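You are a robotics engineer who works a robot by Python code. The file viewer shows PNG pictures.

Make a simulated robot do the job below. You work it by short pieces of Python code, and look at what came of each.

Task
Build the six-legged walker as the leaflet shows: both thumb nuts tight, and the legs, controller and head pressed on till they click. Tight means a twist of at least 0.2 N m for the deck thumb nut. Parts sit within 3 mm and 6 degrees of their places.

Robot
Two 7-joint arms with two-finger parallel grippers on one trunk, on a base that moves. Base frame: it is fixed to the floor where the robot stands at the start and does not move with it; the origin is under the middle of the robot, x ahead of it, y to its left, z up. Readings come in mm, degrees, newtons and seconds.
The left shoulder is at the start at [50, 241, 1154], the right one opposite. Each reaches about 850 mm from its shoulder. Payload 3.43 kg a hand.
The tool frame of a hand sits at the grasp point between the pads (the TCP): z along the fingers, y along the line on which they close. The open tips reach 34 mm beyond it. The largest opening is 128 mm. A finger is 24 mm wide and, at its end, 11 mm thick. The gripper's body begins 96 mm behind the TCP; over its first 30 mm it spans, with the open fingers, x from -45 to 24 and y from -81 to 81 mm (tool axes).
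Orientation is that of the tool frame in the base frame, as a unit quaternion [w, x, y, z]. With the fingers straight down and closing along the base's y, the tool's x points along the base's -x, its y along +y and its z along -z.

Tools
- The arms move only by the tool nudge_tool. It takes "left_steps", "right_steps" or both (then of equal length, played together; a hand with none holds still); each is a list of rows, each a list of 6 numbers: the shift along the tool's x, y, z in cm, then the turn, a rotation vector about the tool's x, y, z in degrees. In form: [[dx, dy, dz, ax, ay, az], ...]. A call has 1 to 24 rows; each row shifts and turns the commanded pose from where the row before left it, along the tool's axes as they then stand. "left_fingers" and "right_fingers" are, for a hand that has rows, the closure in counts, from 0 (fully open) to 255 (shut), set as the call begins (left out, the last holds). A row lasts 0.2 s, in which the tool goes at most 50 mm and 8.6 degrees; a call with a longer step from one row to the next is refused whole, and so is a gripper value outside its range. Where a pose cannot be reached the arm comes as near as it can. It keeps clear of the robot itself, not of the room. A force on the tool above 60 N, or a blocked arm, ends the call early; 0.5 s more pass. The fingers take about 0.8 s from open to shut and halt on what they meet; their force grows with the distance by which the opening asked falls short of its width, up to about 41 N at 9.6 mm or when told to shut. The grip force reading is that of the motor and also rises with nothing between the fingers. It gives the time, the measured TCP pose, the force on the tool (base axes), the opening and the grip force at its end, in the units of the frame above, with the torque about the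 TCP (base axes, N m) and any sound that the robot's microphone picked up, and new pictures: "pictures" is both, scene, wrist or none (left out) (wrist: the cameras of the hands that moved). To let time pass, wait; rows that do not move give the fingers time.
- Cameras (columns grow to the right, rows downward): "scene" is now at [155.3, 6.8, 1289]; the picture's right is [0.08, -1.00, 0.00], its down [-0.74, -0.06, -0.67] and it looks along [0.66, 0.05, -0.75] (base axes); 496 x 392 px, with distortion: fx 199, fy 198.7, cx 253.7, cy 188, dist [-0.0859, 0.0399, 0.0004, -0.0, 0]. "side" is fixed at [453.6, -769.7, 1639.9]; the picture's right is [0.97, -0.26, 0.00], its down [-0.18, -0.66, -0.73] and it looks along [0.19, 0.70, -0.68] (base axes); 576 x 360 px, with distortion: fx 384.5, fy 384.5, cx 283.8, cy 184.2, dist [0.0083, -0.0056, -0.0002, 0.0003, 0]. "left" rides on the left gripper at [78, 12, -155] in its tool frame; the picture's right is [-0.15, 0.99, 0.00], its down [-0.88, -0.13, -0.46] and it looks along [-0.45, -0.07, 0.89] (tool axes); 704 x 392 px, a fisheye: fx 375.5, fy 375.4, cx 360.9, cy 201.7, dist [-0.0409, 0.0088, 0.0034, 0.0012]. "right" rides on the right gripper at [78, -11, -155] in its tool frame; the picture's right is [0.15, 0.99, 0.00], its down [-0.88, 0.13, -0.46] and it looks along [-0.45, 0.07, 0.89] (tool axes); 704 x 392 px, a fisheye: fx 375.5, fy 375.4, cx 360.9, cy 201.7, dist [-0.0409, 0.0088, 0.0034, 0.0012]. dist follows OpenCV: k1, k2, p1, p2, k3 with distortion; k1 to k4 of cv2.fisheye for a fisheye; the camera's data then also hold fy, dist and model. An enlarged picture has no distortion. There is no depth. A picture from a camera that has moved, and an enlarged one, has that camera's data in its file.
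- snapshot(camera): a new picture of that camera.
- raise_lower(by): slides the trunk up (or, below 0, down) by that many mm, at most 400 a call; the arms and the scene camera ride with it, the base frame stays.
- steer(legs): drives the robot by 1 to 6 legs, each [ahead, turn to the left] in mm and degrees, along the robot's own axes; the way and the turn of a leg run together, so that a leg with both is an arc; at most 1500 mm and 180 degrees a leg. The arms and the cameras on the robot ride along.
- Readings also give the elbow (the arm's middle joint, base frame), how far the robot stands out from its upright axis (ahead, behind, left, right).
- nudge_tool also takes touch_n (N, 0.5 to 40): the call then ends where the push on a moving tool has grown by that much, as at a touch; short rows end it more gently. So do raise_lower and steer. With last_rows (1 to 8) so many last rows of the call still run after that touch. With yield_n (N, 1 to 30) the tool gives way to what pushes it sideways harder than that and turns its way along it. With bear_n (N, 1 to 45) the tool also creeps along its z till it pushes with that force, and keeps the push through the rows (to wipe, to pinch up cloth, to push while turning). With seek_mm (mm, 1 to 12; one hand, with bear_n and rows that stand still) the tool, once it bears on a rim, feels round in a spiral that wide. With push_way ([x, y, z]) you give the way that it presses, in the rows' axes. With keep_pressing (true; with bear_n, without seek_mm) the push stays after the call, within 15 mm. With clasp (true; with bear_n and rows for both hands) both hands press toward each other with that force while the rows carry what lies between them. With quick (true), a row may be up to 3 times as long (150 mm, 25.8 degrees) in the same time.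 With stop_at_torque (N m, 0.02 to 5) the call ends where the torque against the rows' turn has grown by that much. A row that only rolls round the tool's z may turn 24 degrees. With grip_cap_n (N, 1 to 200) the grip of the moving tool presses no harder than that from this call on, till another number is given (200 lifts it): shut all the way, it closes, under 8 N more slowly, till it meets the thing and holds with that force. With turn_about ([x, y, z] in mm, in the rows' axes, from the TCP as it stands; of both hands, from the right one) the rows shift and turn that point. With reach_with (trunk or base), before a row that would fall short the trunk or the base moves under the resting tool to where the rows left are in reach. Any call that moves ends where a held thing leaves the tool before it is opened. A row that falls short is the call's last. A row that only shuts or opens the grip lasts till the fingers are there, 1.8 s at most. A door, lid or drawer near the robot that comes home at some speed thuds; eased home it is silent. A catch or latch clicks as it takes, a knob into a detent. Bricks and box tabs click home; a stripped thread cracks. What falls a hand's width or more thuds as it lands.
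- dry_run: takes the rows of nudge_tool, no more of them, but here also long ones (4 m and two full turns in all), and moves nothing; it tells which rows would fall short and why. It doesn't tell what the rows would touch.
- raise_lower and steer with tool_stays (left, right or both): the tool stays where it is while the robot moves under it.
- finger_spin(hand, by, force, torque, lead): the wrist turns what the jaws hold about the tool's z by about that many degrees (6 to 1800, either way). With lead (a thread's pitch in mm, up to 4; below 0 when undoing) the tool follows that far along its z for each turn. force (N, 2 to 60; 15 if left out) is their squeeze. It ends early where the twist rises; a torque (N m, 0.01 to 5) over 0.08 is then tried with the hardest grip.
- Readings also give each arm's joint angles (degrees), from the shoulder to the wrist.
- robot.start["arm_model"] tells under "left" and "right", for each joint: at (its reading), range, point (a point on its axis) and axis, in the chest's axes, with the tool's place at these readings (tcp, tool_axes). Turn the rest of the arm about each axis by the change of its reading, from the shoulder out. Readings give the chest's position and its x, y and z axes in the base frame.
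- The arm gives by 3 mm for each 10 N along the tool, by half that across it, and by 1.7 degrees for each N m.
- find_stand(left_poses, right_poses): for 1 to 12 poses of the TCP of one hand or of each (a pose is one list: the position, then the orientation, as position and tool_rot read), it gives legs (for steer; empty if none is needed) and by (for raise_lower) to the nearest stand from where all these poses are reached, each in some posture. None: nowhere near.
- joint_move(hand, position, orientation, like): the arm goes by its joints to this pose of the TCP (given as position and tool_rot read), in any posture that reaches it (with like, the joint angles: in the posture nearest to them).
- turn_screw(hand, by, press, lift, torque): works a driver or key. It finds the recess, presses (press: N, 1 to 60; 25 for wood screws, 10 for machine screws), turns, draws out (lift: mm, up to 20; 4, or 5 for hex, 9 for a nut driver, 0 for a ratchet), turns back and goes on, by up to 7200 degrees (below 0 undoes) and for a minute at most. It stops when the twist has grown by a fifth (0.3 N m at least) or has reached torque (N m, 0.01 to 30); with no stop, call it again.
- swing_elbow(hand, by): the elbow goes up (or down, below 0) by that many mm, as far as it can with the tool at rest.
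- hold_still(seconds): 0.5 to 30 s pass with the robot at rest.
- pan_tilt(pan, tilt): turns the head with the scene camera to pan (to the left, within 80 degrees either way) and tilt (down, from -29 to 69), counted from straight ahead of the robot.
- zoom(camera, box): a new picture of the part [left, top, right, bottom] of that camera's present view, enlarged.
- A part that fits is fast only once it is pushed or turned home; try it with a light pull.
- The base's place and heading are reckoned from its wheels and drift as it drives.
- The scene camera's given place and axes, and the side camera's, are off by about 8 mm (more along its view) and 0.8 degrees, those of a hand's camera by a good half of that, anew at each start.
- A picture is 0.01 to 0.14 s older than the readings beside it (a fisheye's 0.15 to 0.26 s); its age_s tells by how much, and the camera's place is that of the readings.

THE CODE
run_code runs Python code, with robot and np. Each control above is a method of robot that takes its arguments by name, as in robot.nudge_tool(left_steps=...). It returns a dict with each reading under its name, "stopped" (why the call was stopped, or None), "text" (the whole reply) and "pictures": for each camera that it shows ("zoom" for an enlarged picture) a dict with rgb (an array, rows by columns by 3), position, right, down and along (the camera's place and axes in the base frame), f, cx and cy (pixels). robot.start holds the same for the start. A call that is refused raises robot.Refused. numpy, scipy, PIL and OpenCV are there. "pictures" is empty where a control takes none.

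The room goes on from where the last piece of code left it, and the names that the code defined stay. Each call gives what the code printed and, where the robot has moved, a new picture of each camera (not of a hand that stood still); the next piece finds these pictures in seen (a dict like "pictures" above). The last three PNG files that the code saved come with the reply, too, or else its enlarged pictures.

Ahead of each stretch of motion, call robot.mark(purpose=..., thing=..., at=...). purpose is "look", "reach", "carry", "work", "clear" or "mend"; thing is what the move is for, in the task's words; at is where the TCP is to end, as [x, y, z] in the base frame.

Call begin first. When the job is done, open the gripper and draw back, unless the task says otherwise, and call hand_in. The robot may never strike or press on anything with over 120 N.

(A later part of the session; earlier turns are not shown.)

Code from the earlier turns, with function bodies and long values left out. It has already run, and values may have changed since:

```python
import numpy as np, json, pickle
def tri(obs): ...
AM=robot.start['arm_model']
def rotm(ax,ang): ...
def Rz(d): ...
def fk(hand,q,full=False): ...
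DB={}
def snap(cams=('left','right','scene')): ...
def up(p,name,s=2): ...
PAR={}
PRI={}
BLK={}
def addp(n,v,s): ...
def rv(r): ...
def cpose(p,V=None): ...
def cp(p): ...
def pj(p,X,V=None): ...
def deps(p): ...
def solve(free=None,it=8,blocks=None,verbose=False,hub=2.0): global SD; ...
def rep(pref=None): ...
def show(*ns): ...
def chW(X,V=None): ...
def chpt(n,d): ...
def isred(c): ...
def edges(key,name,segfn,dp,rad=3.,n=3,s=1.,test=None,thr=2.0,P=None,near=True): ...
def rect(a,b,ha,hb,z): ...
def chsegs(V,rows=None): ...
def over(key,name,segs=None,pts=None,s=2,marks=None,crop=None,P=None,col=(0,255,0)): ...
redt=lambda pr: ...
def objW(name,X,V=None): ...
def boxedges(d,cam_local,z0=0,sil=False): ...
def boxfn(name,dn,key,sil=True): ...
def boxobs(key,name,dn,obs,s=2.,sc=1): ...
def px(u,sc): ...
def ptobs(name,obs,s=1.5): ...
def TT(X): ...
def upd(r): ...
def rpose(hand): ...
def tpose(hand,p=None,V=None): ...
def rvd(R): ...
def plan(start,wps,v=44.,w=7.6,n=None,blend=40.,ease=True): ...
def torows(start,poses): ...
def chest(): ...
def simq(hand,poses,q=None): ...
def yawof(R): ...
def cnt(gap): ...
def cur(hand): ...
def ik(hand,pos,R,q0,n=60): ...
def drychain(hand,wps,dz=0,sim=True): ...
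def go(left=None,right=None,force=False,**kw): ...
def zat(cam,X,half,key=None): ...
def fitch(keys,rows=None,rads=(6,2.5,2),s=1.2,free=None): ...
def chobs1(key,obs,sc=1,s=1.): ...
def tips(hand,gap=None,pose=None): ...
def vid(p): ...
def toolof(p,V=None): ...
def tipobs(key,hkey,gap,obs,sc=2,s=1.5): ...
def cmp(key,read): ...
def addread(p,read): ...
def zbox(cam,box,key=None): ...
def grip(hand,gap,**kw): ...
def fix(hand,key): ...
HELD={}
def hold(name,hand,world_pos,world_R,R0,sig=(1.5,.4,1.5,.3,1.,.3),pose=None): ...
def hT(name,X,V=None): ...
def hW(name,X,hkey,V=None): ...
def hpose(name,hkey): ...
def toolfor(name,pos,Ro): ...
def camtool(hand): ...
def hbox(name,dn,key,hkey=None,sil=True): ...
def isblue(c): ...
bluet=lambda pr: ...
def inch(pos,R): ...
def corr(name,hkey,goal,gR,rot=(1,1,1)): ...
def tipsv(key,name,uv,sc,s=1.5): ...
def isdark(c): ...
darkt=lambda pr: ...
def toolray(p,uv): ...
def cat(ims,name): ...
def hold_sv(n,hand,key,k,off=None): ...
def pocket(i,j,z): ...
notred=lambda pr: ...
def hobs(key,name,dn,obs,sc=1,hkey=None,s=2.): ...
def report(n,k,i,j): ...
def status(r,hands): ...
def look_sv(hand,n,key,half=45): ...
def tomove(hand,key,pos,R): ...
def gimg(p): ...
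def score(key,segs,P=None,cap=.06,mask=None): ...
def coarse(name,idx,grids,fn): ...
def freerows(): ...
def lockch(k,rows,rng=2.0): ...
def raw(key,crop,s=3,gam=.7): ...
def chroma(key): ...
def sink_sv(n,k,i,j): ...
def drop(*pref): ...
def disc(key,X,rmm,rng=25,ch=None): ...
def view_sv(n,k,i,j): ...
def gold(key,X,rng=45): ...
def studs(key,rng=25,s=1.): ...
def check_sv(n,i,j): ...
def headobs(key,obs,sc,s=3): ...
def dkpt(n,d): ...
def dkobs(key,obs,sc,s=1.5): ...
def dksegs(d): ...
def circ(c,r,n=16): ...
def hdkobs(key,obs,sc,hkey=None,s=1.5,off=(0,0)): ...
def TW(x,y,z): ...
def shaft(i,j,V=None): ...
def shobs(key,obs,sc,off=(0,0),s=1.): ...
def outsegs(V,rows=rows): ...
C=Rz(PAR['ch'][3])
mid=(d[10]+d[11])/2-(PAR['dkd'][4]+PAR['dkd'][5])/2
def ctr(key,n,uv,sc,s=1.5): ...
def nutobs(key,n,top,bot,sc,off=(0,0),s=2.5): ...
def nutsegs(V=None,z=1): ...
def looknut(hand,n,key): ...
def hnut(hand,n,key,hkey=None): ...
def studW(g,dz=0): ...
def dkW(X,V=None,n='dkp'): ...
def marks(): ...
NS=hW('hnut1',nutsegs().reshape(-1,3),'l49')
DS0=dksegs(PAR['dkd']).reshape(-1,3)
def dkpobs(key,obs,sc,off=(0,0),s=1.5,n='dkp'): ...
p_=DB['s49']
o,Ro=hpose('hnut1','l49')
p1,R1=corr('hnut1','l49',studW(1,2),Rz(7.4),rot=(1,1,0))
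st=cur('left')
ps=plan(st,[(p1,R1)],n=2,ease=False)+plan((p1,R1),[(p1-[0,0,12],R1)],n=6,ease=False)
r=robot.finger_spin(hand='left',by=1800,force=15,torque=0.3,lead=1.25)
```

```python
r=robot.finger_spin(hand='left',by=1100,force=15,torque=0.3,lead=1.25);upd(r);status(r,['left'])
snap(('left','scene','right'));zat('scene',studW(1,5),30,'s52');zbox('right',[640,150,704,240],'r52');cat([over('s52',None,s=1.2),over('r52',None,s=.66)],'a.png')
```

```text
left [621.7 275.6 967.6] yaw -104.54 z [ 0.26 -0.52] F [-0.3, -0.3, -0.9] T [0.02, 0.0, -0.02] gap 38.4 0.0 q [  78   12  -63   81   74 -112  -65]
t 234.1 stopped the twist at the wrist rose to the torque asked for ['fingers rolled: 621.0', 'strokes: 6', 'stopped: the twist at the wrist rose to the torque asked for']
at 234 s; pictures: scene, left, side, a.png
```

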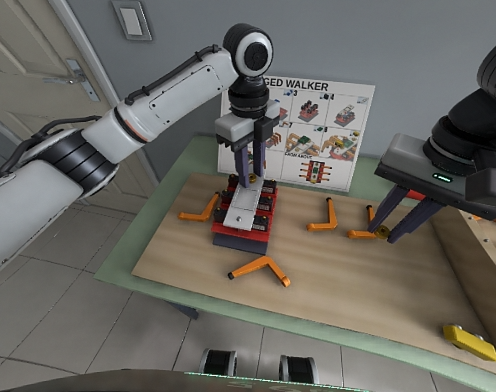

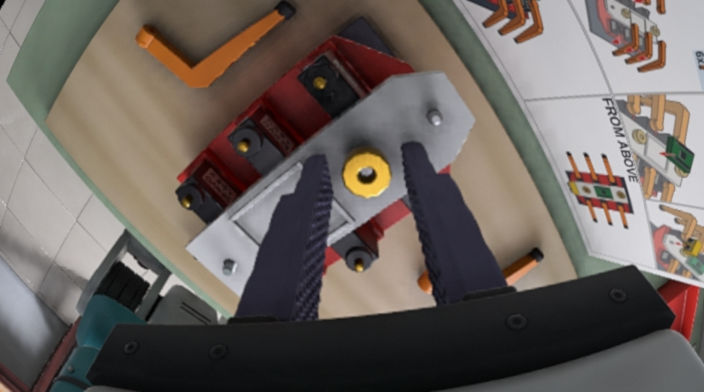

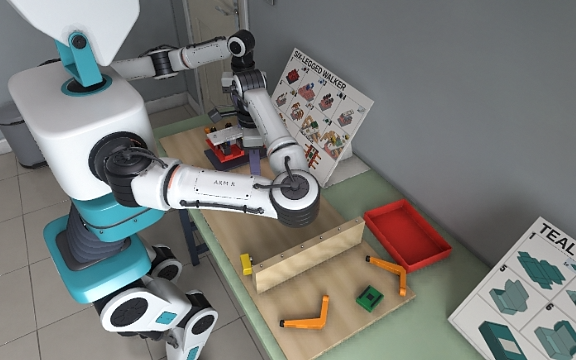

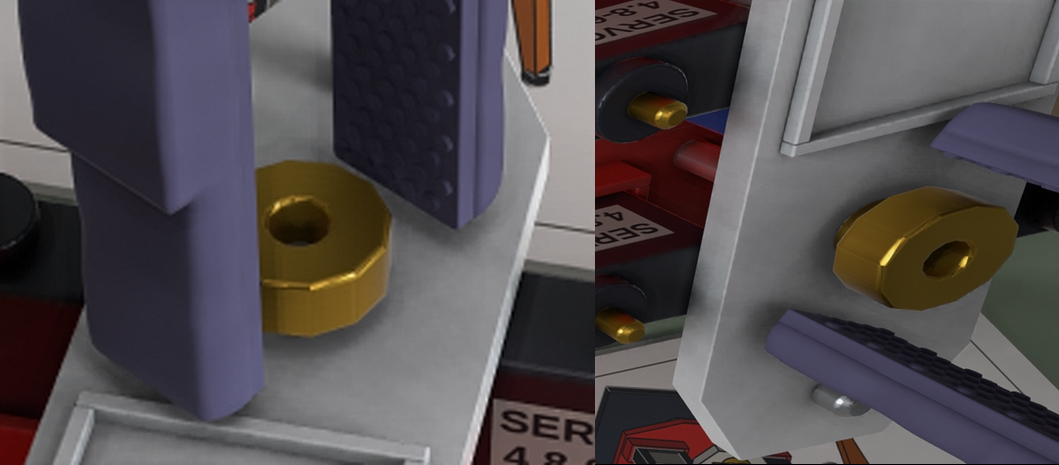

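```python
solve([DB['r52']['_v'],deps(DB['s52'])[1]])
X,e=tri([(cp(DB['s52']),px((297,217),1.2)),(cp(DB['r52']),px((947-595,258),.66))]);print('nut top',inch(X,np.eye(3))[0],e,'expected',PAR['dkp'][3]+6+14.5)
zbox('left',[125,0,305,95],'l52g');zat('scene',TW(500,45,838),75,'s52g2');zat('scene',TW(630,240,838),75,'s52g1');zbox('right',[420,130,515,270],'r52g3')
up(DB['r47l'],'a.png',1.6);up(DB['r21m'],'b.png',1.6)
```

```text
nut top [46.06  0.43 48.96] [0.36 0.36] expected 48.61324739330406
at 234 s; pictures: a.png, b.png
```

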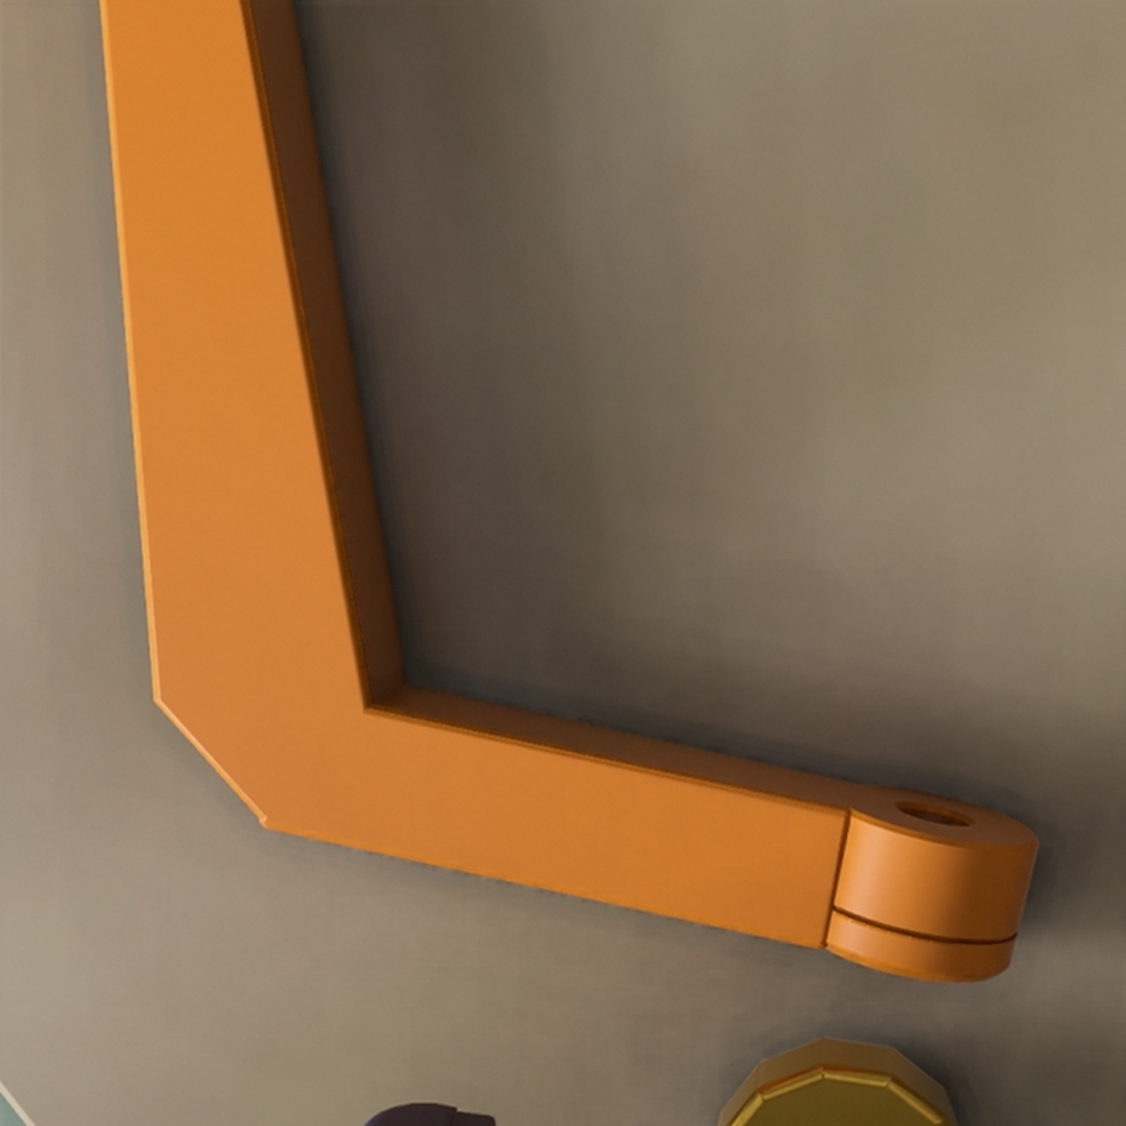

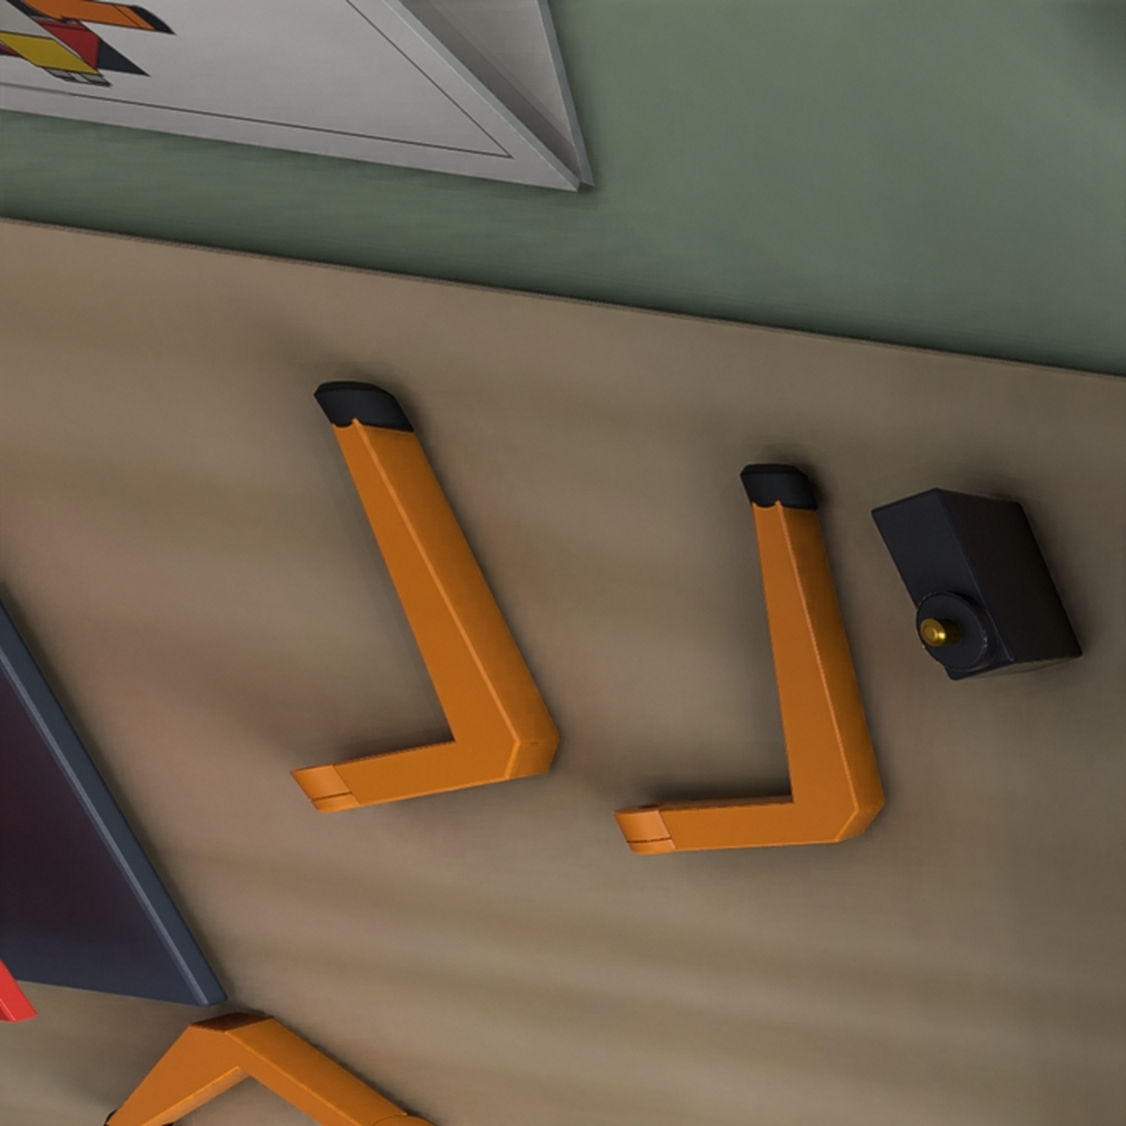

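```python
addp('lgd',[5,12,58,69,4,84,78,-80,48,6,8],[2,2,4,4,4,6,6,6,4,1.5,1.5]) # uj,H,uc,uk,wk,ut2,ut1,wt,ui,hy,rh
addp('lie',[8,0,0],[1.5,2,2])
def lgpt(n,d,sy=1):
    P={'A':(d[0],0),'B':(d[0],d[1]),'C':(d[2],d[1]),'K':(d[3],d[4]),'T2':(d[5],d[7]),'T1':(d[6],d[7]),'I':(d[8],0)}
    if n=='O':return [0,0,0]
    if n=='Q':return [0,0,d[1]]
    if n[-1]=='-':n=n[:-1];sy=-sy
    return [P[n][0],sy*d[9],P[n][1]]
SIG={1:1,2:1,3:1,4:1,5:-1,6:1}
def legpose(i,V=None):
    V=V or PAR;c=V['leg%d'%i];l=V['lie'];s=SIG[i]
    return np.array([c[0],c[1],V['bz'][0]+l[0]]),Rz(c[2])@rv(np.array([s*l[1],l[2],0]))@rotm([1,0,0],s*np.pi/2)
def legW(i,X,V=None): o,R=legpose(i,V);return np.atleast_2d(X)@R.T+o
for i,(x,y,a) in {1:(600,285,-90),2:(490,-10,52),3:(641,-59,-74),4:(645,-168,-77),5:(575,-510,-128),6:(750,-595,47)}.items(): addp('leg%d'%i,list(TW(x,y,0)[:2])+[a+15],[40,40,30])
def legobs(key,i,obs,sc,s=1.5,off=(0,0)):
    p=DB[key];N=list(obs);uv=px(np.array([obs[n] for n in N])+off,sc)
    BLK['leg%dpt_'%i+key]=(lambda V:((pj(p,legW(i,[lgpt(n,V['lgd'],SIG[i]) for n in N],V),V)-uv)/s).ravel(),deps(p)+['leg%d'%i,'lgd','lie','bz'])
legobs('r47l',5,{'A':(849,810),'B':(826,947),'C':(263,824),'K':(156,699),'I':(367,708),'I-':(403,685),'O':(933,813)},1.6)
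legobs('r2a',5,{'A':(796,779),'B':(778,846),'C':(492,778),'K':(447,718),'I':(556,724),'T1':(549,222),'T2':(499,210),'O':(833,777)},1.5)
legobs('r1b',5,{'I':(497,489),'I-':(549,496),'K':(429,432),'C':(446,487),'B':(606,654),'A':(627,631),'O':(671,657),'T1':(586,236),'T2':(560,213)},1.5)
legobs('r21m',3,{'A':(333,766),'B':(359,806),'C':(505,779),'K':(517,741),'I':(453,741),'T1':(334,425),'T2':(356,420),'K-':(558,736),'C-':(548,771)},1.6)
legobs('r21m',4,{'A':(659,810),'B':(675,850),'C':(837,841),'K':(856,808),'I':(793,802),'T1':(753,504),'T2':(778,501),'K-':(885,801)},1.6)
legobs('r2b',4,{'I':(1051,617),'K':(968,648),'C':(1008,601),'A':(1240,510),'T2':(983,869),'T1':(1013,862)},2)
tipsv('r21m','sv2',(932,632),1.6)
solve(it=15);rep(['leg']);show('lgd','lie','leg3','leg4','leg5','bz')
def legsegs(d,cam,sil=False):
    names=['B','C','K','T2','T1','I','A'];sy=1 if cam[1]>0 else -1;E=[]
    for a,b in zip(names[:-1],names[1:]):
        if a=='T2':continue
        pa,pb=np.array(lgpt(a,d)),np.array(lgpt(b,d));t=pb-pa;n=np.array([-t[2],0,t[0]]);vis=(cam-pa)@n>0
        if vis:
            E.append((a,b,-sy))
            if not sil:E.append((a,b,sy))
        else:E.append((a,b,sy))
        if abs(cam[1])<d[9] and vis and sil: E.append((a,b,sy))
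    return E
def legfn(i,key,sil=True):
    o,R=legpose(i);E=legsegs(PAR['lgd'],R.T@(cpose(DB[key])[0]-o),sil)
    return lambda V:legW(i,[lgpt(n,V['lgd'],e[2]) for e in E for n in e[:2]],V).reshape(-1,2,3)
cat([over('s52g1',None,legfn(1,'s52g1')(PAR),s=1.4),over('s52g2',None,legfn(2,'s52g2')(PAR),s=1.4)],'a.png')
cat([over('l52g',None,legfn(1,'l52g')(PAR),s=1),over('r21l',None,legfn(6,'r21l')(PAR),s=1)],'b.png')
```

```text
leg5pt_r47l 14 rms 0.50 max 0.9 | leg5pt_r2a 16 rms 0.58 max 1.2 | leg5pt_r1b 18 rms 0.83 max 1.7 | leg3pt_r21m 18 rms 0.44 max 0.8 | leg4pt_r21m 16 rms 0.44 max 0.9 | leg4pt_r2b 12 rms 0.71 max 1.3 | 
lgd [  7.44  12.22  59.19  69.47   3.21  80.37  73.08 -76.81  50.82   6.91   8.  ] +- [0.22 0.16 0.27 0.28 0.22 0.42 0.42 0.28 0.25 0.21 1.5 ]
lie [9.25 0.45 2.54] +- [0.44 0.3  0.32]
leg3 [624.88 111.06 -58.58] +- [0.6  0.76 0.42]
leg4 [652.35  12.96 -64.52] +- [0.44 0.54 0.36]
leg5 [ 670.75 -332.18 -116.8 ] +- [0.27 0.27 0.2 ]
bz [831.19] +- [0.3]
at 234 s; pictures: a.png, b.png
```

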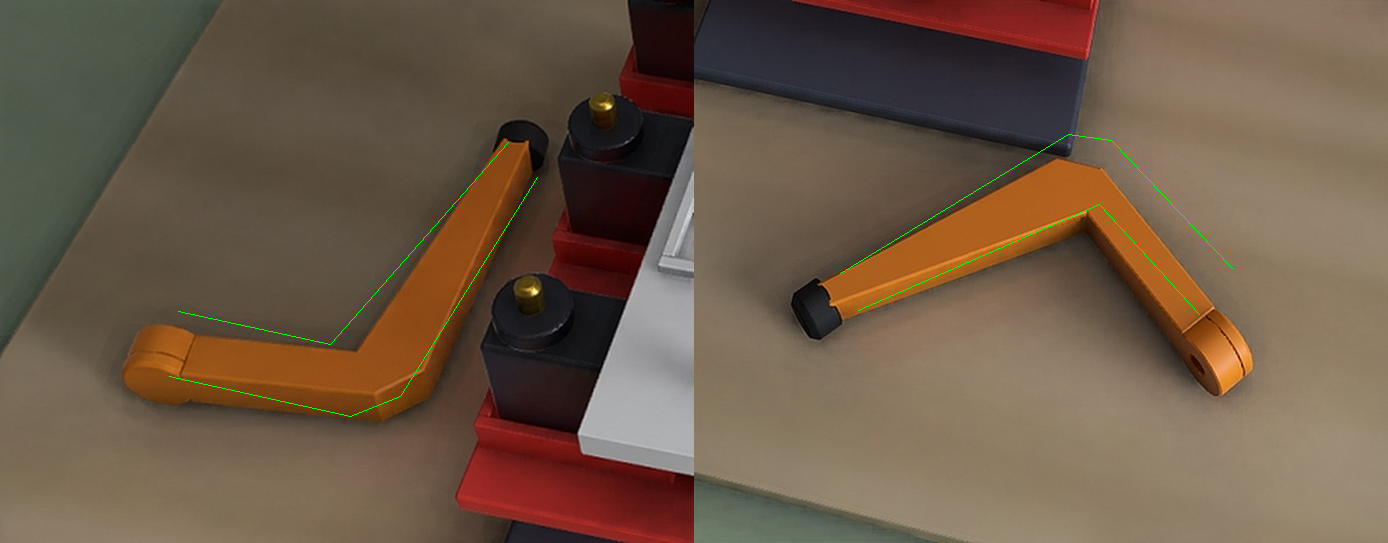

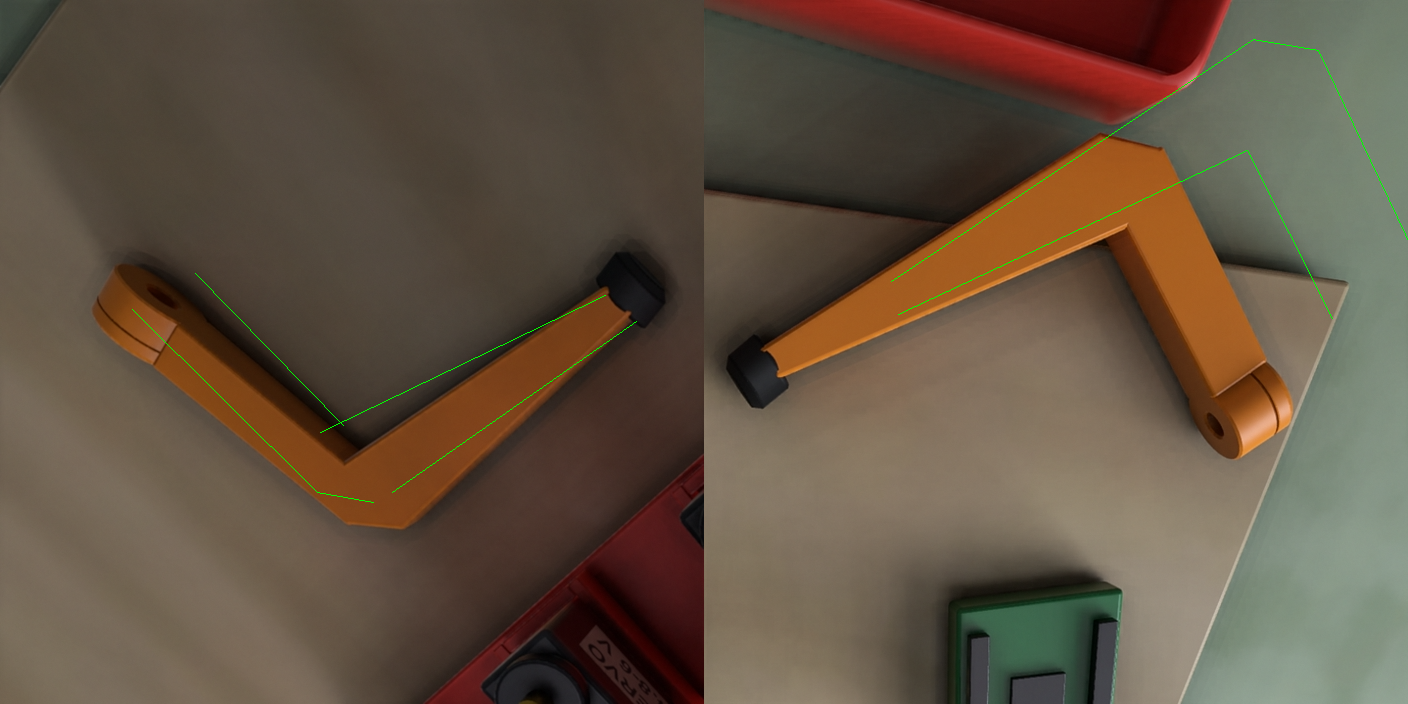

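```python
legobs('s52g1',1,{'A':(196,336),'B':(185,375),'C':(374,393),'K':(423,370),'I':(357,352),'T1':(504,141),'T2':(528,142),'C-':(384,421),'K-':(434,397)},1.4)
legobs('l52g',1,{'A':(178,324),'B':(155,364),'C':(346,523),'K':(401,528),'I':(344,463),'T1':(606,289),'T2':(629,312),'O':(164,297)},1)
legobs('s52g2',2,{'K':(1057,159),'C':(1102,168),'I':(1088,211),'B':(1214,309),'A':(1185,331),'T1':(831,306),'T2':(822,284),'O':(1198,366)},1.4,off=(-694,0))
legobs('r21l',6,{'K':(1101,134),'C':(1162,149),'I':(1127,225),'B':(1264,362),'A':(1213,394),'T1':(779,376),'T2':(762,349),'O':(1215,425)},1,off=(-704,0))
solve(it=15)
def oranget(pr):
    o=lambda c:(c[...,0]>1.3*c[...,1])&(c[...,1]>1.7*c[...,2])
    return (o(pr[:,:5]).mean()>.9)!=(o(pr[:,-5:]).mean()>.9)
def fitleg(i,key,rads=(5,3),free=None):
    c=chroma(key)
    for rad in rads:
        edges(c,'leg%de'%i,legfn(i,key),['leg%d'%i,'lgd','lie','bz'],rad=rad,n=3,s=1.3,thr=3);solve(free or ['leg%d'%i,deps(DB[key])[1]])
for i,ks in{2:['s52g2','l3'],3:['r52g3','r6b','r32m','s1a'],4:['r6b','r32m','s1a'],6:['r13l'],5:['r13m']}.items():
    for k in ks: fitleg(i,k)
solve();rep(['leg']);show('lgd','lie',*['leg%d'%i for i in range(1,7)])
for i in range(1,7): print(i,TT(legW(i,[34,0,6])),PAR['leg%d'%i][2]-15)
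```

```text
leg5pt_r47l 14 rms 0.61 max 1.0 | leg5pt_r2a 16 rms 0.64 max 1.5 | leg5pt_r1b 18 rms 0.84 max 2.0 | leg3pt_r21m 18 rms 0.45 max 0.9 | leg4pt_r21m 16 rms 0.43 max 1.1 | leg4pt_r2b 12 rms 0.78 max 1.2 | leg1pt_s52g1 18 rms 0.73 max 1.8 | leg1pt_l52g 16 rms 0.42 max 0.8 | leg2pt_s52g2 16 rms 0.78 max 1.7 | leg6pt_r21l 16 rms 0.66 max 1.6 | leg2e_s52g2C 15 rms 0.47 max 0.9 | leg2e_l3C 3 rms 0.04 max 0.1 | leg3e_r52g3C 9 rms 0.48 max 1.0 | leg3e_r6bC 15 rms 0.58 max 1.0 | leg3e_r32mC 15 rms 0.50 max 0.9 | leg3e_s1aC 13 rms 0.78 max 1.5 | leg4e_r6bC 11 rms 0.49 max 0.8 | leg4e_r32mC 14 rms 0.31 max 0.5 | leg4e_s1aC 13 rms 0.54 max 1.0 | leg6e_r13lC 15 rms 0.47 max 0.9 | leg5e_r13mC 10 rms 0.51 max 0.8 | 
lgd [  7.62  12.23  59.26  69.75   3.34  80.4   73.32 -76.65  51.02   6.92   8.  ] +- [0.17 0.1  0.2  0.2  0.16 0.29 0.29 0.19 0.19 0.1  1.5 ]
lie [9.35 0.31 2.4 ] +- [0.3  0.19 0.21]
leg1 [501.15 420.75 -68.13] +- [0.41 0.49 0.19]
leg2 [462.94 118.75  62.96] +- [0.35 0.46 0.27]
leg3 [624.74 110.59 -58.4 ] +- [0.3  0.39 0.24]
leg4 [652.4   12.75 -64.49] +- [0.27 0.34 0.25]
leg5 [ 670.76 -332.13 -116.83] +- [0.23 0.25 0.15]
leg6 [ 851.58 -360.06   60.26] +- [0.33 0.34 0.18]
1 [[591.08 242.26 838.99]] -83.12708040290023
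2 [[505.1   16.1  838.99]] 47.95726364275564
3 [[636.04 -89.14 838.99]] -73.39877792168178
4 [[ 633.77 -191.03  838.99]] -79.49125090339193
5 [[ 543.76 -523.73  838.99]] -131.82617729906616
6 [[ 757.55 -548.29  838.99]] 45.258542249258745
at 234 s; pictures: none, as the robot has not moved
```

```python
def pickrel(s,e,u=34,depth=28.0):
    z=np.array([0,-s,0.]);x=np.array([e,0,0.]);return np.array([u,s*depth,6.1]),np.c_[x,np.cross(z,x),z]
def placerel(f,w=35.):
    z=np.array([0,0,-1.]);x=np.array([f,0,0.]);return np.array([0,0,w]),np.c_[x,np.cross(z,x),z]
def comp(A,B): return A[0]+A[1]@B[0],A[1]@B[1]
def inv(A): return -A[1].T@A[0],A[1].T
HEAD=23.8
def handpose(picker,s,xyz,tilt=45,yaw=0):
    "leg pose for the pass; picker comes from its own side, 'tilt' deg off the vertical"
    o,Cc=chest();side=1 if picker=='left' else -1;t=np.radians(tilt)
    yl=s*np.array([0,side*np.sin(t),np.cos(t)]);w=np.array([0,-side*np.cos(t),np.sin(t)]);R=np.c_[np.cross(yl,w),yl,w]
    return np.r_[o[:2],0]+Rz(HEAD)@np.array(xyz,float),Rz(HEAD+yaw)@R
def finalpose(i,j,dz=0): return shaft(i,j)+[0,0,-8.5+dz],Rz(PAR['ch'][3]+90*j)
Q0={'left':np.array([104,20,-105,85,105,-82,50.]),'right':np.array([92,30,-85,100,-87,95,-70.])}
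def walk(hand,poses,q0=None,yaw0=15):
    o,Cc=chest();q=Q0[hand].copy() if q0 is None else np.array(q0,float);p,R=fk(hand,q);s=(o+Cc@p,Cc@R);out=[]
    for x in poses:
        m=AM[hand];r7=m['range'][6];m['range'][6]=[-900,900]
        q,e=simq(hand,plan(s,[x],v=60,w=12,ease=False),q);m['range'][6]=r7;s=x;out.append((np.round(q).astype(int),round(e)))
    return out
for picker,s in(('left',1),('right',1),('right',-1)):
    placer='right' if picker=='left' else 'left'
    for yaw in(-25,0,25):
        H=handpose(picker,s,[410,0,1050],45,yaw)
        print(picker,s,yaw,'picker',[walk(picker,[comp(H,pickrel(s,e))])[0] for e in(1,-1)],'placer',[walk(placer,[comp(H,placerel(f))])[0] for f in(1,-1)])
for hand,ls in(('left',(1,2,3,4)),('right',(2,3,4,5,6))):
    for i in ls: print(hand,'leg',i,[walk(hand,[comp(legpose(i),pickrel(SIG[i],e))])[0] for e in(1,-1)])
for hand in('left','right'):
    for j in(1,-1): print(hand,'side',j,[walk(hand,[comp(finalpose(0,j),placerel(f))])[0] for f in(1,-1)])
```

```text
left 1 -25 picker [(array([ 99,  30, -86,  83, 136, -77, 207]), 0), (array([ 94,  29, -79,  83, 130, -80,  30]), 0)] placer [(array([110,  49, -92, 128, -85,  49, 109]), 0), (array([ 90,  47, -70, 128, -91,  63, -71]), 0)]
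left 1 0 picker [(array([  91,   42,  -75,  104,  116,  -65, -119]), 0), (array([ 97,  42, -83, 104, 120, -61,  59]), 0)] placer [(array([105,  47, -91, 112, -56,  55,  60]), 0), (array([  84,   44,  -66,  112,  -69,   68, -113]), 0)]
left 1 25 picker [(array([104,  49, -87, 122,  96, -52, -78]), 0), (array([106,  49, -90, 122,  97, -50, 101]), 0)] placer [(array([103,  36, -92,  91, -40,  73,  26]), 0), (array([  86,   33,  -67,   91,  -56,   84, -144]), 0)]
right 1 -25 picker [(array([ 91,  43, -71, 132, -96,  64, -62]), 0), (array([111,  46, -91, 132, -90,  49, 119]), 0)] placer [(array([ 94,  36, -79,  91, 132, -78,  32]), 0), (array([100,  36, -88,  91, 137, -75, 208]), 0)]
right 1 0 picker [(array([  85,   45,  -66,  119,  -71,   66, -106]), 0), (array([106,  48, -91, 119, -58,  52,  66]), 0)] placer [(array([ 98,  47, -83, 112, 120, -59,  63]), 0), (array([  93,   46,  -76,  112,  116,  -63, -115]), 0)]
right 1 25 picker [(array([  85,   38,  -66,  100,  -56,   82, -139]), 0), (array([104,  41, -92, 100, -40,  70,  30]), 0)] placer [(array([108,  50, -90, 129,  94, -50, 109]), 0), (array([106,  50, -88, 129,  94, -51, -71]), 0)]
right -1 -25 picker [(array([108,  48, -93, 122, -82,  49, 101]), 0), (array([ 89,  46, -70, 122, -90,  62, -78]), 0)] placer [(array([100,  36, -88,  91, 137, -75, 208]), 0), (array([ 94,  36, -79,  91, 132, -78,  32]), 0)]
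right -1 0 picker [(array([104,  42, -91, 104, -54,  56,  55]), 0), (array([  85,   39,  -66,  104,  -70,   70, -117]), 0)] placer [(array([  93,   46,  -76,  112,  116,  -63, -115]), 0), (array([ 98,  47, -83, 112, 120, -59,  63]), 0)]
right -1 25 picker [(array([102,  30, -92,  82, -39,  75,  24]), 0), (array([  86,   27,  -68,   82,  -58,   86, -146]), 0)] placer [(array([106,  50, -88, 129,  94, -51, -71]), 0), (array([108,  50, -90, 129,  94, -50, 109]), 0)]
left leg 1 [(array([  98,   42, -109,  108,   90,  -77,  154]), 0), (array([  95,   42, -106,  108,   89,  -79,  -26]), 0)]
left leg 2 [(array([  92,   10, -101,  111,   90,  -78,  -41]), 0), (array([  99,    9, -107,  111,   95,  -70,  139]), 0)]
left leg 3 [(array([  92,  -18, -103,   59,   99,  -81,  174]), 0), (array([  90,  -18, -101,   59,   95,  -83,   -6]), 0)]
left leg 4 [(array([ 85, -23, -92,  45,  85, -88, 167]), 95), (array([ 82, -23, -87,  42,  80, -92,  -1]), 111)]
right leg 2 [(array([  91,   16, -101,  116,  -91,   81,   60]), 0), (array([  89,   17,  -99,  116,  -92,   83, -121]), 0)]
right leg 3 [(array([  89,   40,  -98,  108,  -92,   80, -210]), 0), (array([ 86,  40, -94, 108, -94,  82, -30]), 0)]
right leg 4 [(array([  88,   58,  -97,  114,  -93,   80, -215]), 0), (array([ 86,  58, -94, 114, -94,  82, -35]), 0)]
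right leg 5 [(array([  83,  108,  -94,  107,  -89,   77, -221]), 0), (array([ 83, 108, -94, 107, -89,  78, -41]), 0)]
right leg 6 [(array([ 86,  62, -94,  46, -87,  85, -53]), 0), (array([  85,   62,  -94,   46,  -88,   85, -233]), 0)]
left side 1 [(array([102,  28, -98,  97, 101, -87, -31]), 0), (array([ 108,   27, -105,   97,  105,  -81,  148]), 0)]
left side -1 [(array([ 107,   11, -104,   89,  107,  -80,  156]), 0), (array([102,  12, -97,  89, 101, -86, -22]), 0)]
right side 1 [(array([ 98,  -7, -93,  66, -81,  89,  -8]), 0), (array([  99,   -7,  -94,   66,  -80,   89, -188]), 0)]
right side -1 [(array([ 100,   12,  -94,   89,  -81,   88, -185]), 0), (array([ 99,  12, -93,  89, -81,  89,  -5]), 0)]
at 234 s; pictures: none, as the robot has not moved
```

```python
def pickrel(s,e,u=34,depth=30.3):
    z=np.array([0,-s,0.]);x=np.array([e,0,0.]);return np.array([u,s*depth,6.1]),np.c_[x,np.cross(z,x),z]
G=comp(legpose(1),pickrel(1,-1));print(G[0],'tips over board',G[0][2]-34-PAR['bz'][0]);p,R=rpose('left')
robot.mark(purpose='reach',thing='leg',at=G[0].tolist())
r=go([(p+[0,0,32],R),(G[0]+[0,0,125],G[1]),(G[0]+[0,0,16],G[1])],blend=30)
def lookleg(hand,i,key):
    zat(hand,legW(i,[42,0,-18])[0],62,key);v=DB[key]['_v'];solve([v]);c=chroma(key);S=legfn(i,key)(PAR);g=np.arange(-3,3.1,.3)
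    print(coarse(v,[0,1],[g,g],lambda:score(c,S,cap=.1)));fitleg(i,key,(4,3));rep(['leg%de_'%i+key,'read_'+v])
    t,R=toolof(DB[key]);print('tool in leg',inv(legpose(i))[0]+legpose(i)[1].T@t)
    return over(key,None,legfn(i,key)(PAR),s=1)
lookleg('left',1,'l53').save('a.png')
```

```text
[508.47 385.71 869.26] tips over board 4.165163200041889
left [505.7 385.9 885. ] yaw -67.82 z [-0.53  2.29] F [-0.6, -0.5, 0.4] T [-0.01, -0.04, -0.01] gap 38.4 0.1 q [ 83  44 -86 109  84 -92 -27]
t 236.7 stopped None []
(np.float64(0.3820135804128814), (np.float64(0.8999999999999977), np.float64(0.5999999999999979)))
read_v60_left 6 rms 1.40 max 3.2 | leg1e_l53C 13 rms 0.67 max 1.4 | 
tool in leg [33.09 45.99  7.13]
at 237 s; pictures: scene, left, side, a.png
```

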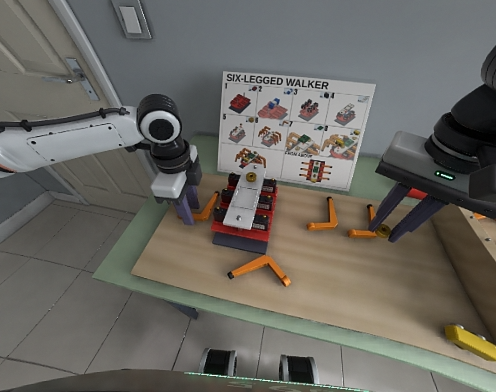

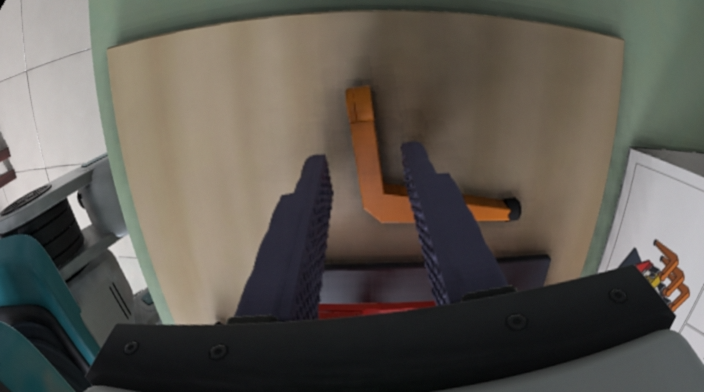

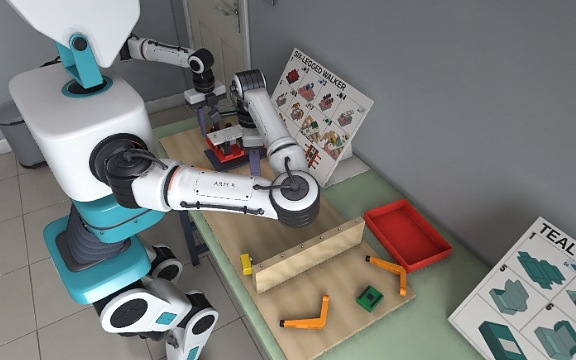

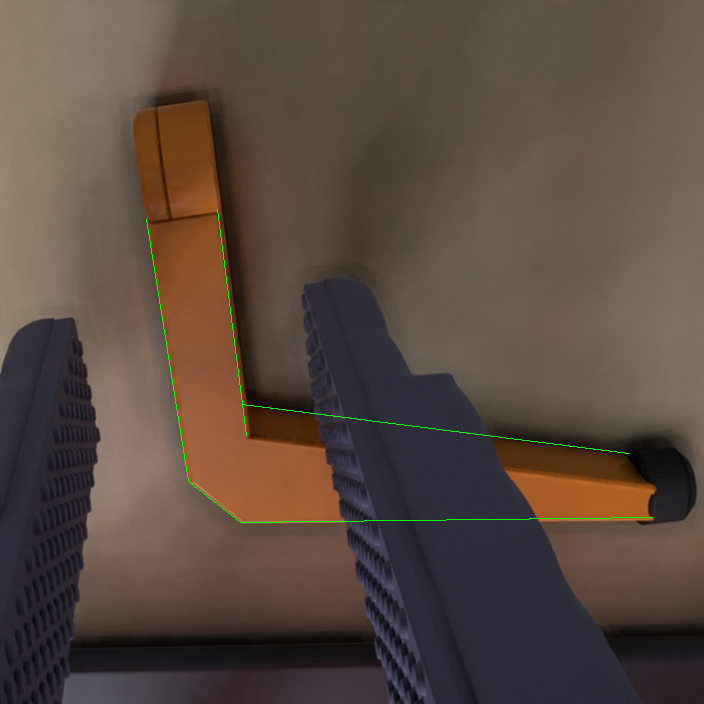

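```python
tg=tomove('left','l53',*comp(legpose(1),pickrel(1,-1)))
r=go([tg],v=12);grip('left',0)
def holdleg(name,hand,rel,sig):
    o,Rl=inv(rel);HELD[name]=(hand,Rl);addp(name,np.r_[o,0,0,0],sig)
holdleg('pleg1','left',pickrel(1,-1),(1.5,.3,1.5,.6,1.5,.5))
H=handpose('left',1,[400,320,1010],45,0);Wl=comp(H,pickrel(1,-1));p,R=rpose('left')
hov=toolfor('hnut2',studW(-1,6),Rz(-10))
robot.mark(purpose='carry',thing='thumb nut',at=hov[0].tolist())
r=go([(p+[0,0,75],R),Wl],[(hov[0]+[0,0,20],hov[1]),hov],v=30,blend=40,n=14)
snap(('scene',));zbox('right',[230,30,520,325],'r54');zat('scene',studW(-1,5),45,'s54');solve([DB['r54']['_v']])
NS=hW('hnut2',nutsegs().reshape(-1,3),'r54')
cat([over('r54',None,np.r_[dkW(DS0),NS],s=1.3,pts=marks(),crop=(0,0,915,915)),over('s54',None,np.r_[dkW(DS0),NS],s=1.4,pts=marks())],'a.png')
```

```text
left [507.8 386.6 868.9] yaw -67.82 z [-0.53  2.29] F [-0.7, 0.4, -0.2] T [-0.02, 0.0, 0.0] gap 38.4 0.0 q [ 81  44 -87 108  82 -91 -27]
t 237.7 stopped None []
left [507.8 386.6 869. ] yaw -67.72 z [-0.53  2.29] F [-0.3, -1.0, -0.3] T [0.0, -0.04, 0.06] gap 11.6 41.6 q [ 81  44 -87 108  82 -91 -27]
t 238.5 stopped None []
left [ 448.9  521.4 1036.5] yaw 23.61 z [ 16.   -37.03] F [-0.5, 0.2, -0.6] T [0.0, 0.01, 0.0] gap 11.9 40.9 q [ 81  76 -70  87 131 -91  16]
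right [509.1 246.8 982. ] yaw -9.76 z [0.12 0.1 ] F [-0.6, -0.6, -0.3] T [0.03, 0.02, 0.03] gap 24.4 40.7 q [ 94   3 -83  92 -86  97 -57]
t 241.8 stopped None []
at 242 s; pictures: scene, right, left, side, a.png
```

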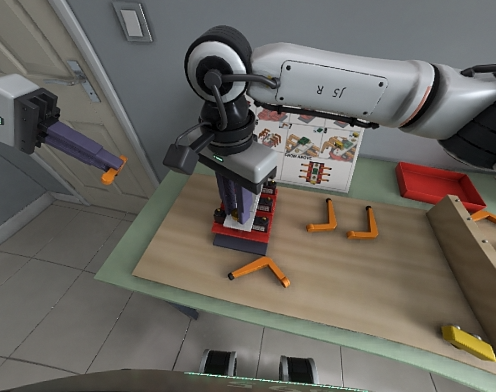

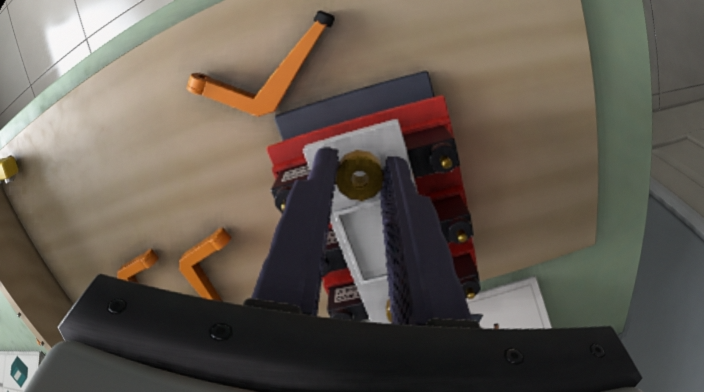

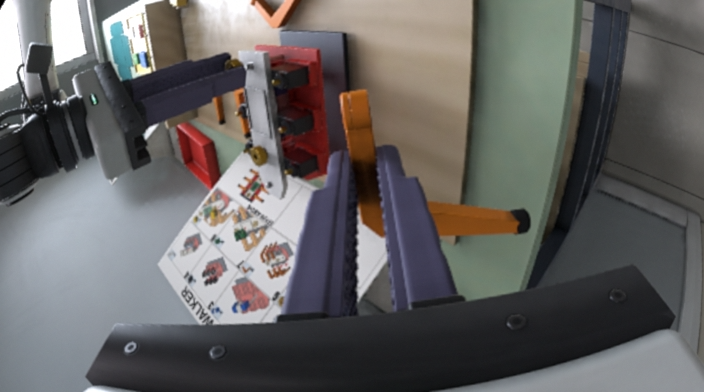

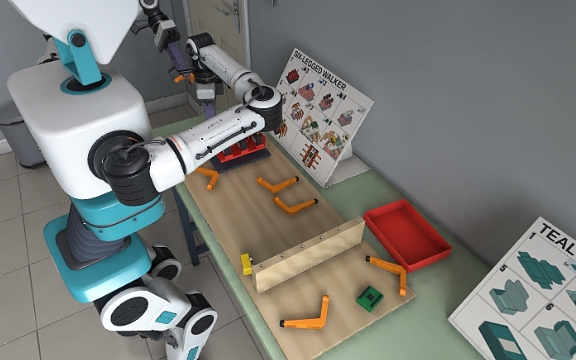

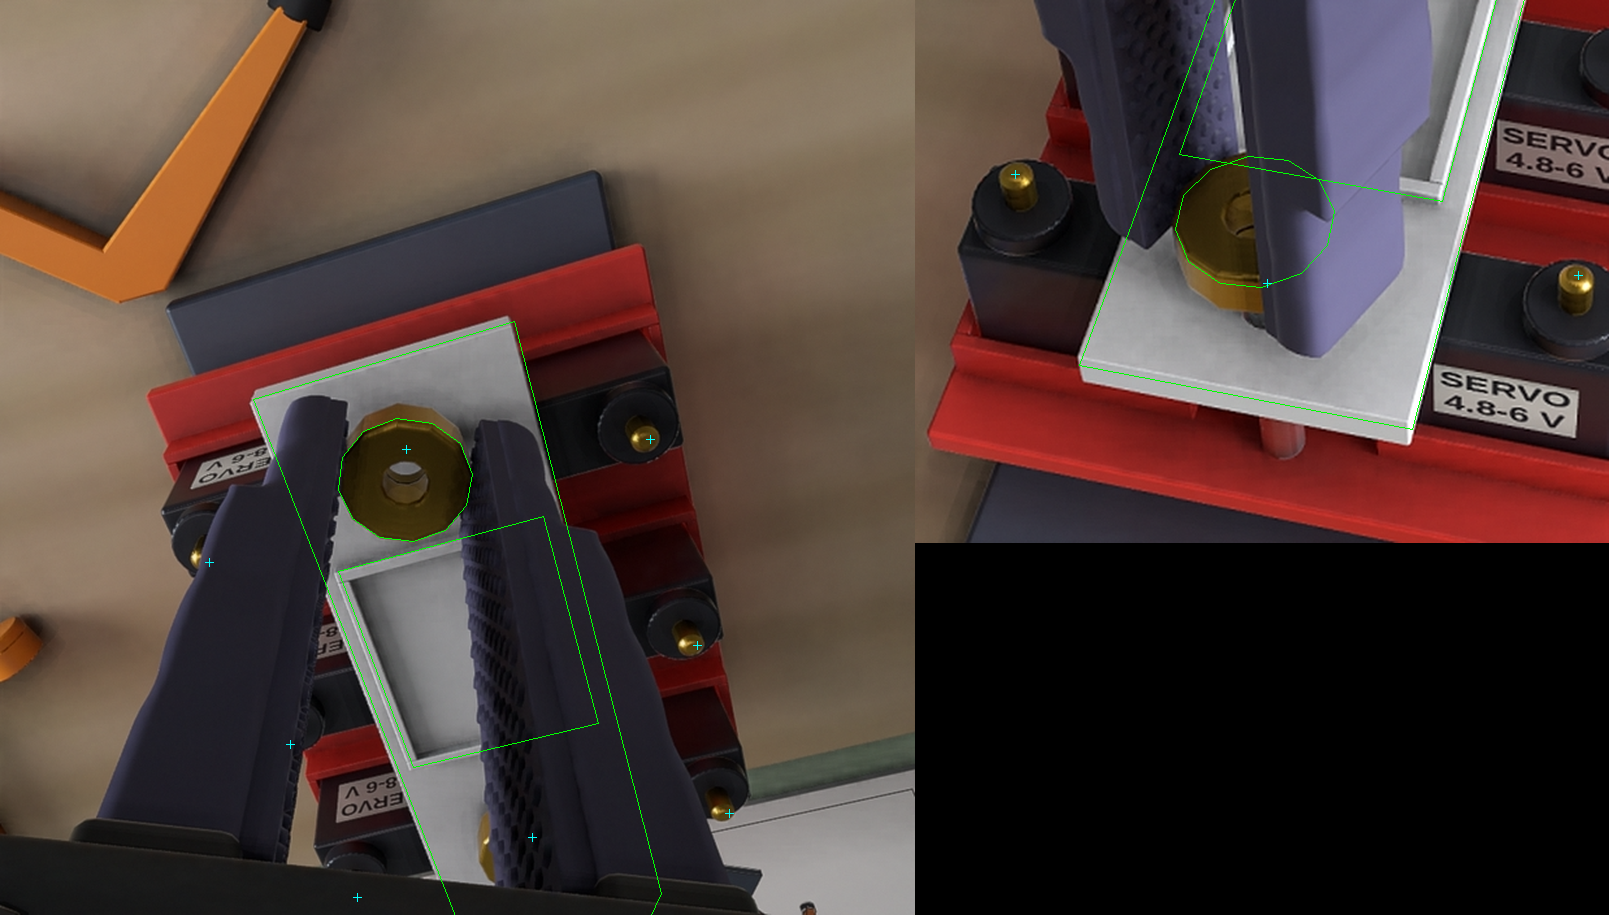

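```python
addp('dkq',PAR['dkp'],[.4,.4,.3,.4])
shobs('r54',[((-1,1),(648,440)),((0,1),(694,646)),((1,1),(725,814))],1.3,s=1.2)
shobs('s54',[((-1,1),(1016,171)),((-1,-1),(1577,273))],1.4,(-915,0),s=1.5)
dkpobs('r54',[(('r',-1),(250,402)),(('r',1),(512,324)),(('F',-1,-1),(334,574)),(('F',1,-1),(409,769))],1.3,s=1.2,n='dkq')
dkpobs('s54',[(('r',1),(1079,356)),(('r',-1),(1413,424)),(('F',-1,-1),(1442,197))],1.4,(-915,0),n='dkq')
chobs1('r54',[(('r',-1),(147,397)),(('r',1),(644,254))],sc=1.3,s=1.5)
fr=[DB['r54']['_v'],deps(DB['s54'])[1],'dkq','hnut2'];solve(fr)
c=chroma('s54');edges(c,'hnut2',lambda V:hW('hnut2',nutsegs(V).reshape(-1,3),'r54',V).reshape(-1,2,3),['hnut2','nutd','mt_right']+deps(DB['r54']),rad=3,n=1,s=1.5,test=lambda pr:True,thr=6);BLK.pop('hnut2_s54C')
zbox('left',[205,35,305,125],'l54');solve(fr+[DB['l54']['_v']]);rep(['shpt_r54','dkq','chpt_r54','read_'+DB['r54']['_v']]);show('dkq')
o,Ro=hpose('hnut2','r54');print('nut-stud',C.T@(o-studW(-1)),rvd(Ro))
NS=hW('hnut2',np.r_[nutsegs().reshape(-1,3),circ([0,0,0],7).reshape(-1,3)],'r54');over('l54','a.png',np.r_[dkW(DS0,n='dkq'),NS],s=1.3,pts=marks())
```

```text
read_v61_right 6 rms 0.61 max 1.2 | shpt_r54 6 rms 0.41 max 0.7 | dkqpt_r54 8 rms 0.43 max 0.7 | dkqpt_s54 6 rms 0.64 max 1.4 | chpt_r54 4 rms 1.34 max 2.5 | 
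dkq [-11.78  -0.3   -0.12  28.08] +- [0.22 0.21 0.16 0.33]
nut-stud [-1.62  1.1   6.72] [ 0.13 -0.18 -9.6 ]
at 242 s; pictures: a.png
```

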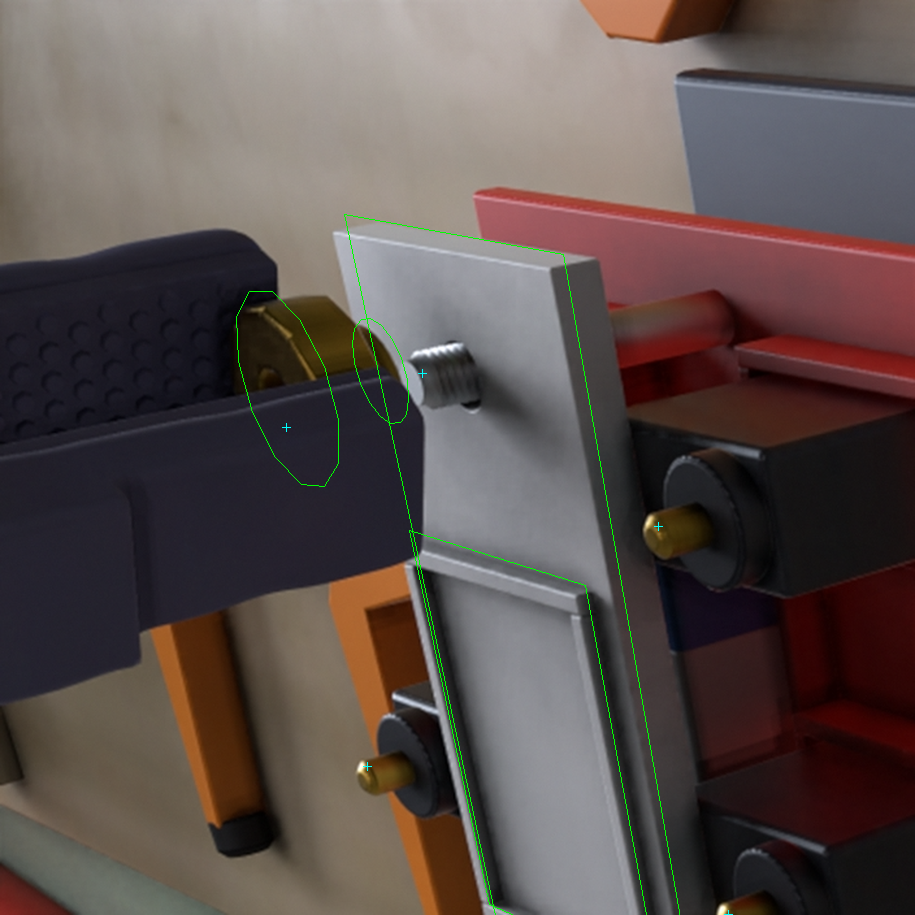

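```python
shobs('l54',[((-1,1),(651,535)),((0,-1),(361,777))],1.3,s=1.5);chobs1('l54',[(('s',-1),(413,383))],sc=1.3,s=1.5)
dkpobs('l54',[(('r',-1),(333,233)),(('r',1),(553,268)),(('F',-1,1),(578,598))],1.3,n='dkq');solve(fr+[DB['l54']['_v']])
o,Ro=hpose('hnut2','r54');print('nut-stud',C.T@(o-studW(-1)))
p1,R1=corr('hnut2','r54',studW(-1,2),Rz(-10),rot=(1,1,0));st=cur('right')
robot.mark(purpose='carry',thing='thumb nut',at=(p1-[0,0,5]).tolist())
ps=plan(st,[(p1,R1)],n=2,ease=False)+plan((p1,R1),[(p1-[0,0,12],R1)],n=6,ease=False)
r=robot.nudge_tool(right_steps=torows(st,ps),touch_n=4,pictures='wrist');upd(r);status(r,['right'])
print('nut bottom rel stud top',2-(p1[2]-rpose('right')[0][2]))
up(zbox('left',[215,45,285,105],'l55'),'a.png',1)
```

```text
nut-stud [-1.48  1.09  6.72]
right [513.5 247.3 977.3] yaw -9.76 z [ 0.11 -0.01] F [-0.4, 0.3, 0.0] T [0.01, 0.01, -0.02] gap 24.4 40.7 q [ 94   3 -84  92 -86  97 -57]
t 243.2 stopped stopped in row 5 (right hand): the force on the tool changed by as much as was asked; the commanded pose now lies on the row's line, as far along as the tool got []
nut bottom rel stud top 2.020811933103573
at 243 s; pictures: scene, right, side, a.png
```

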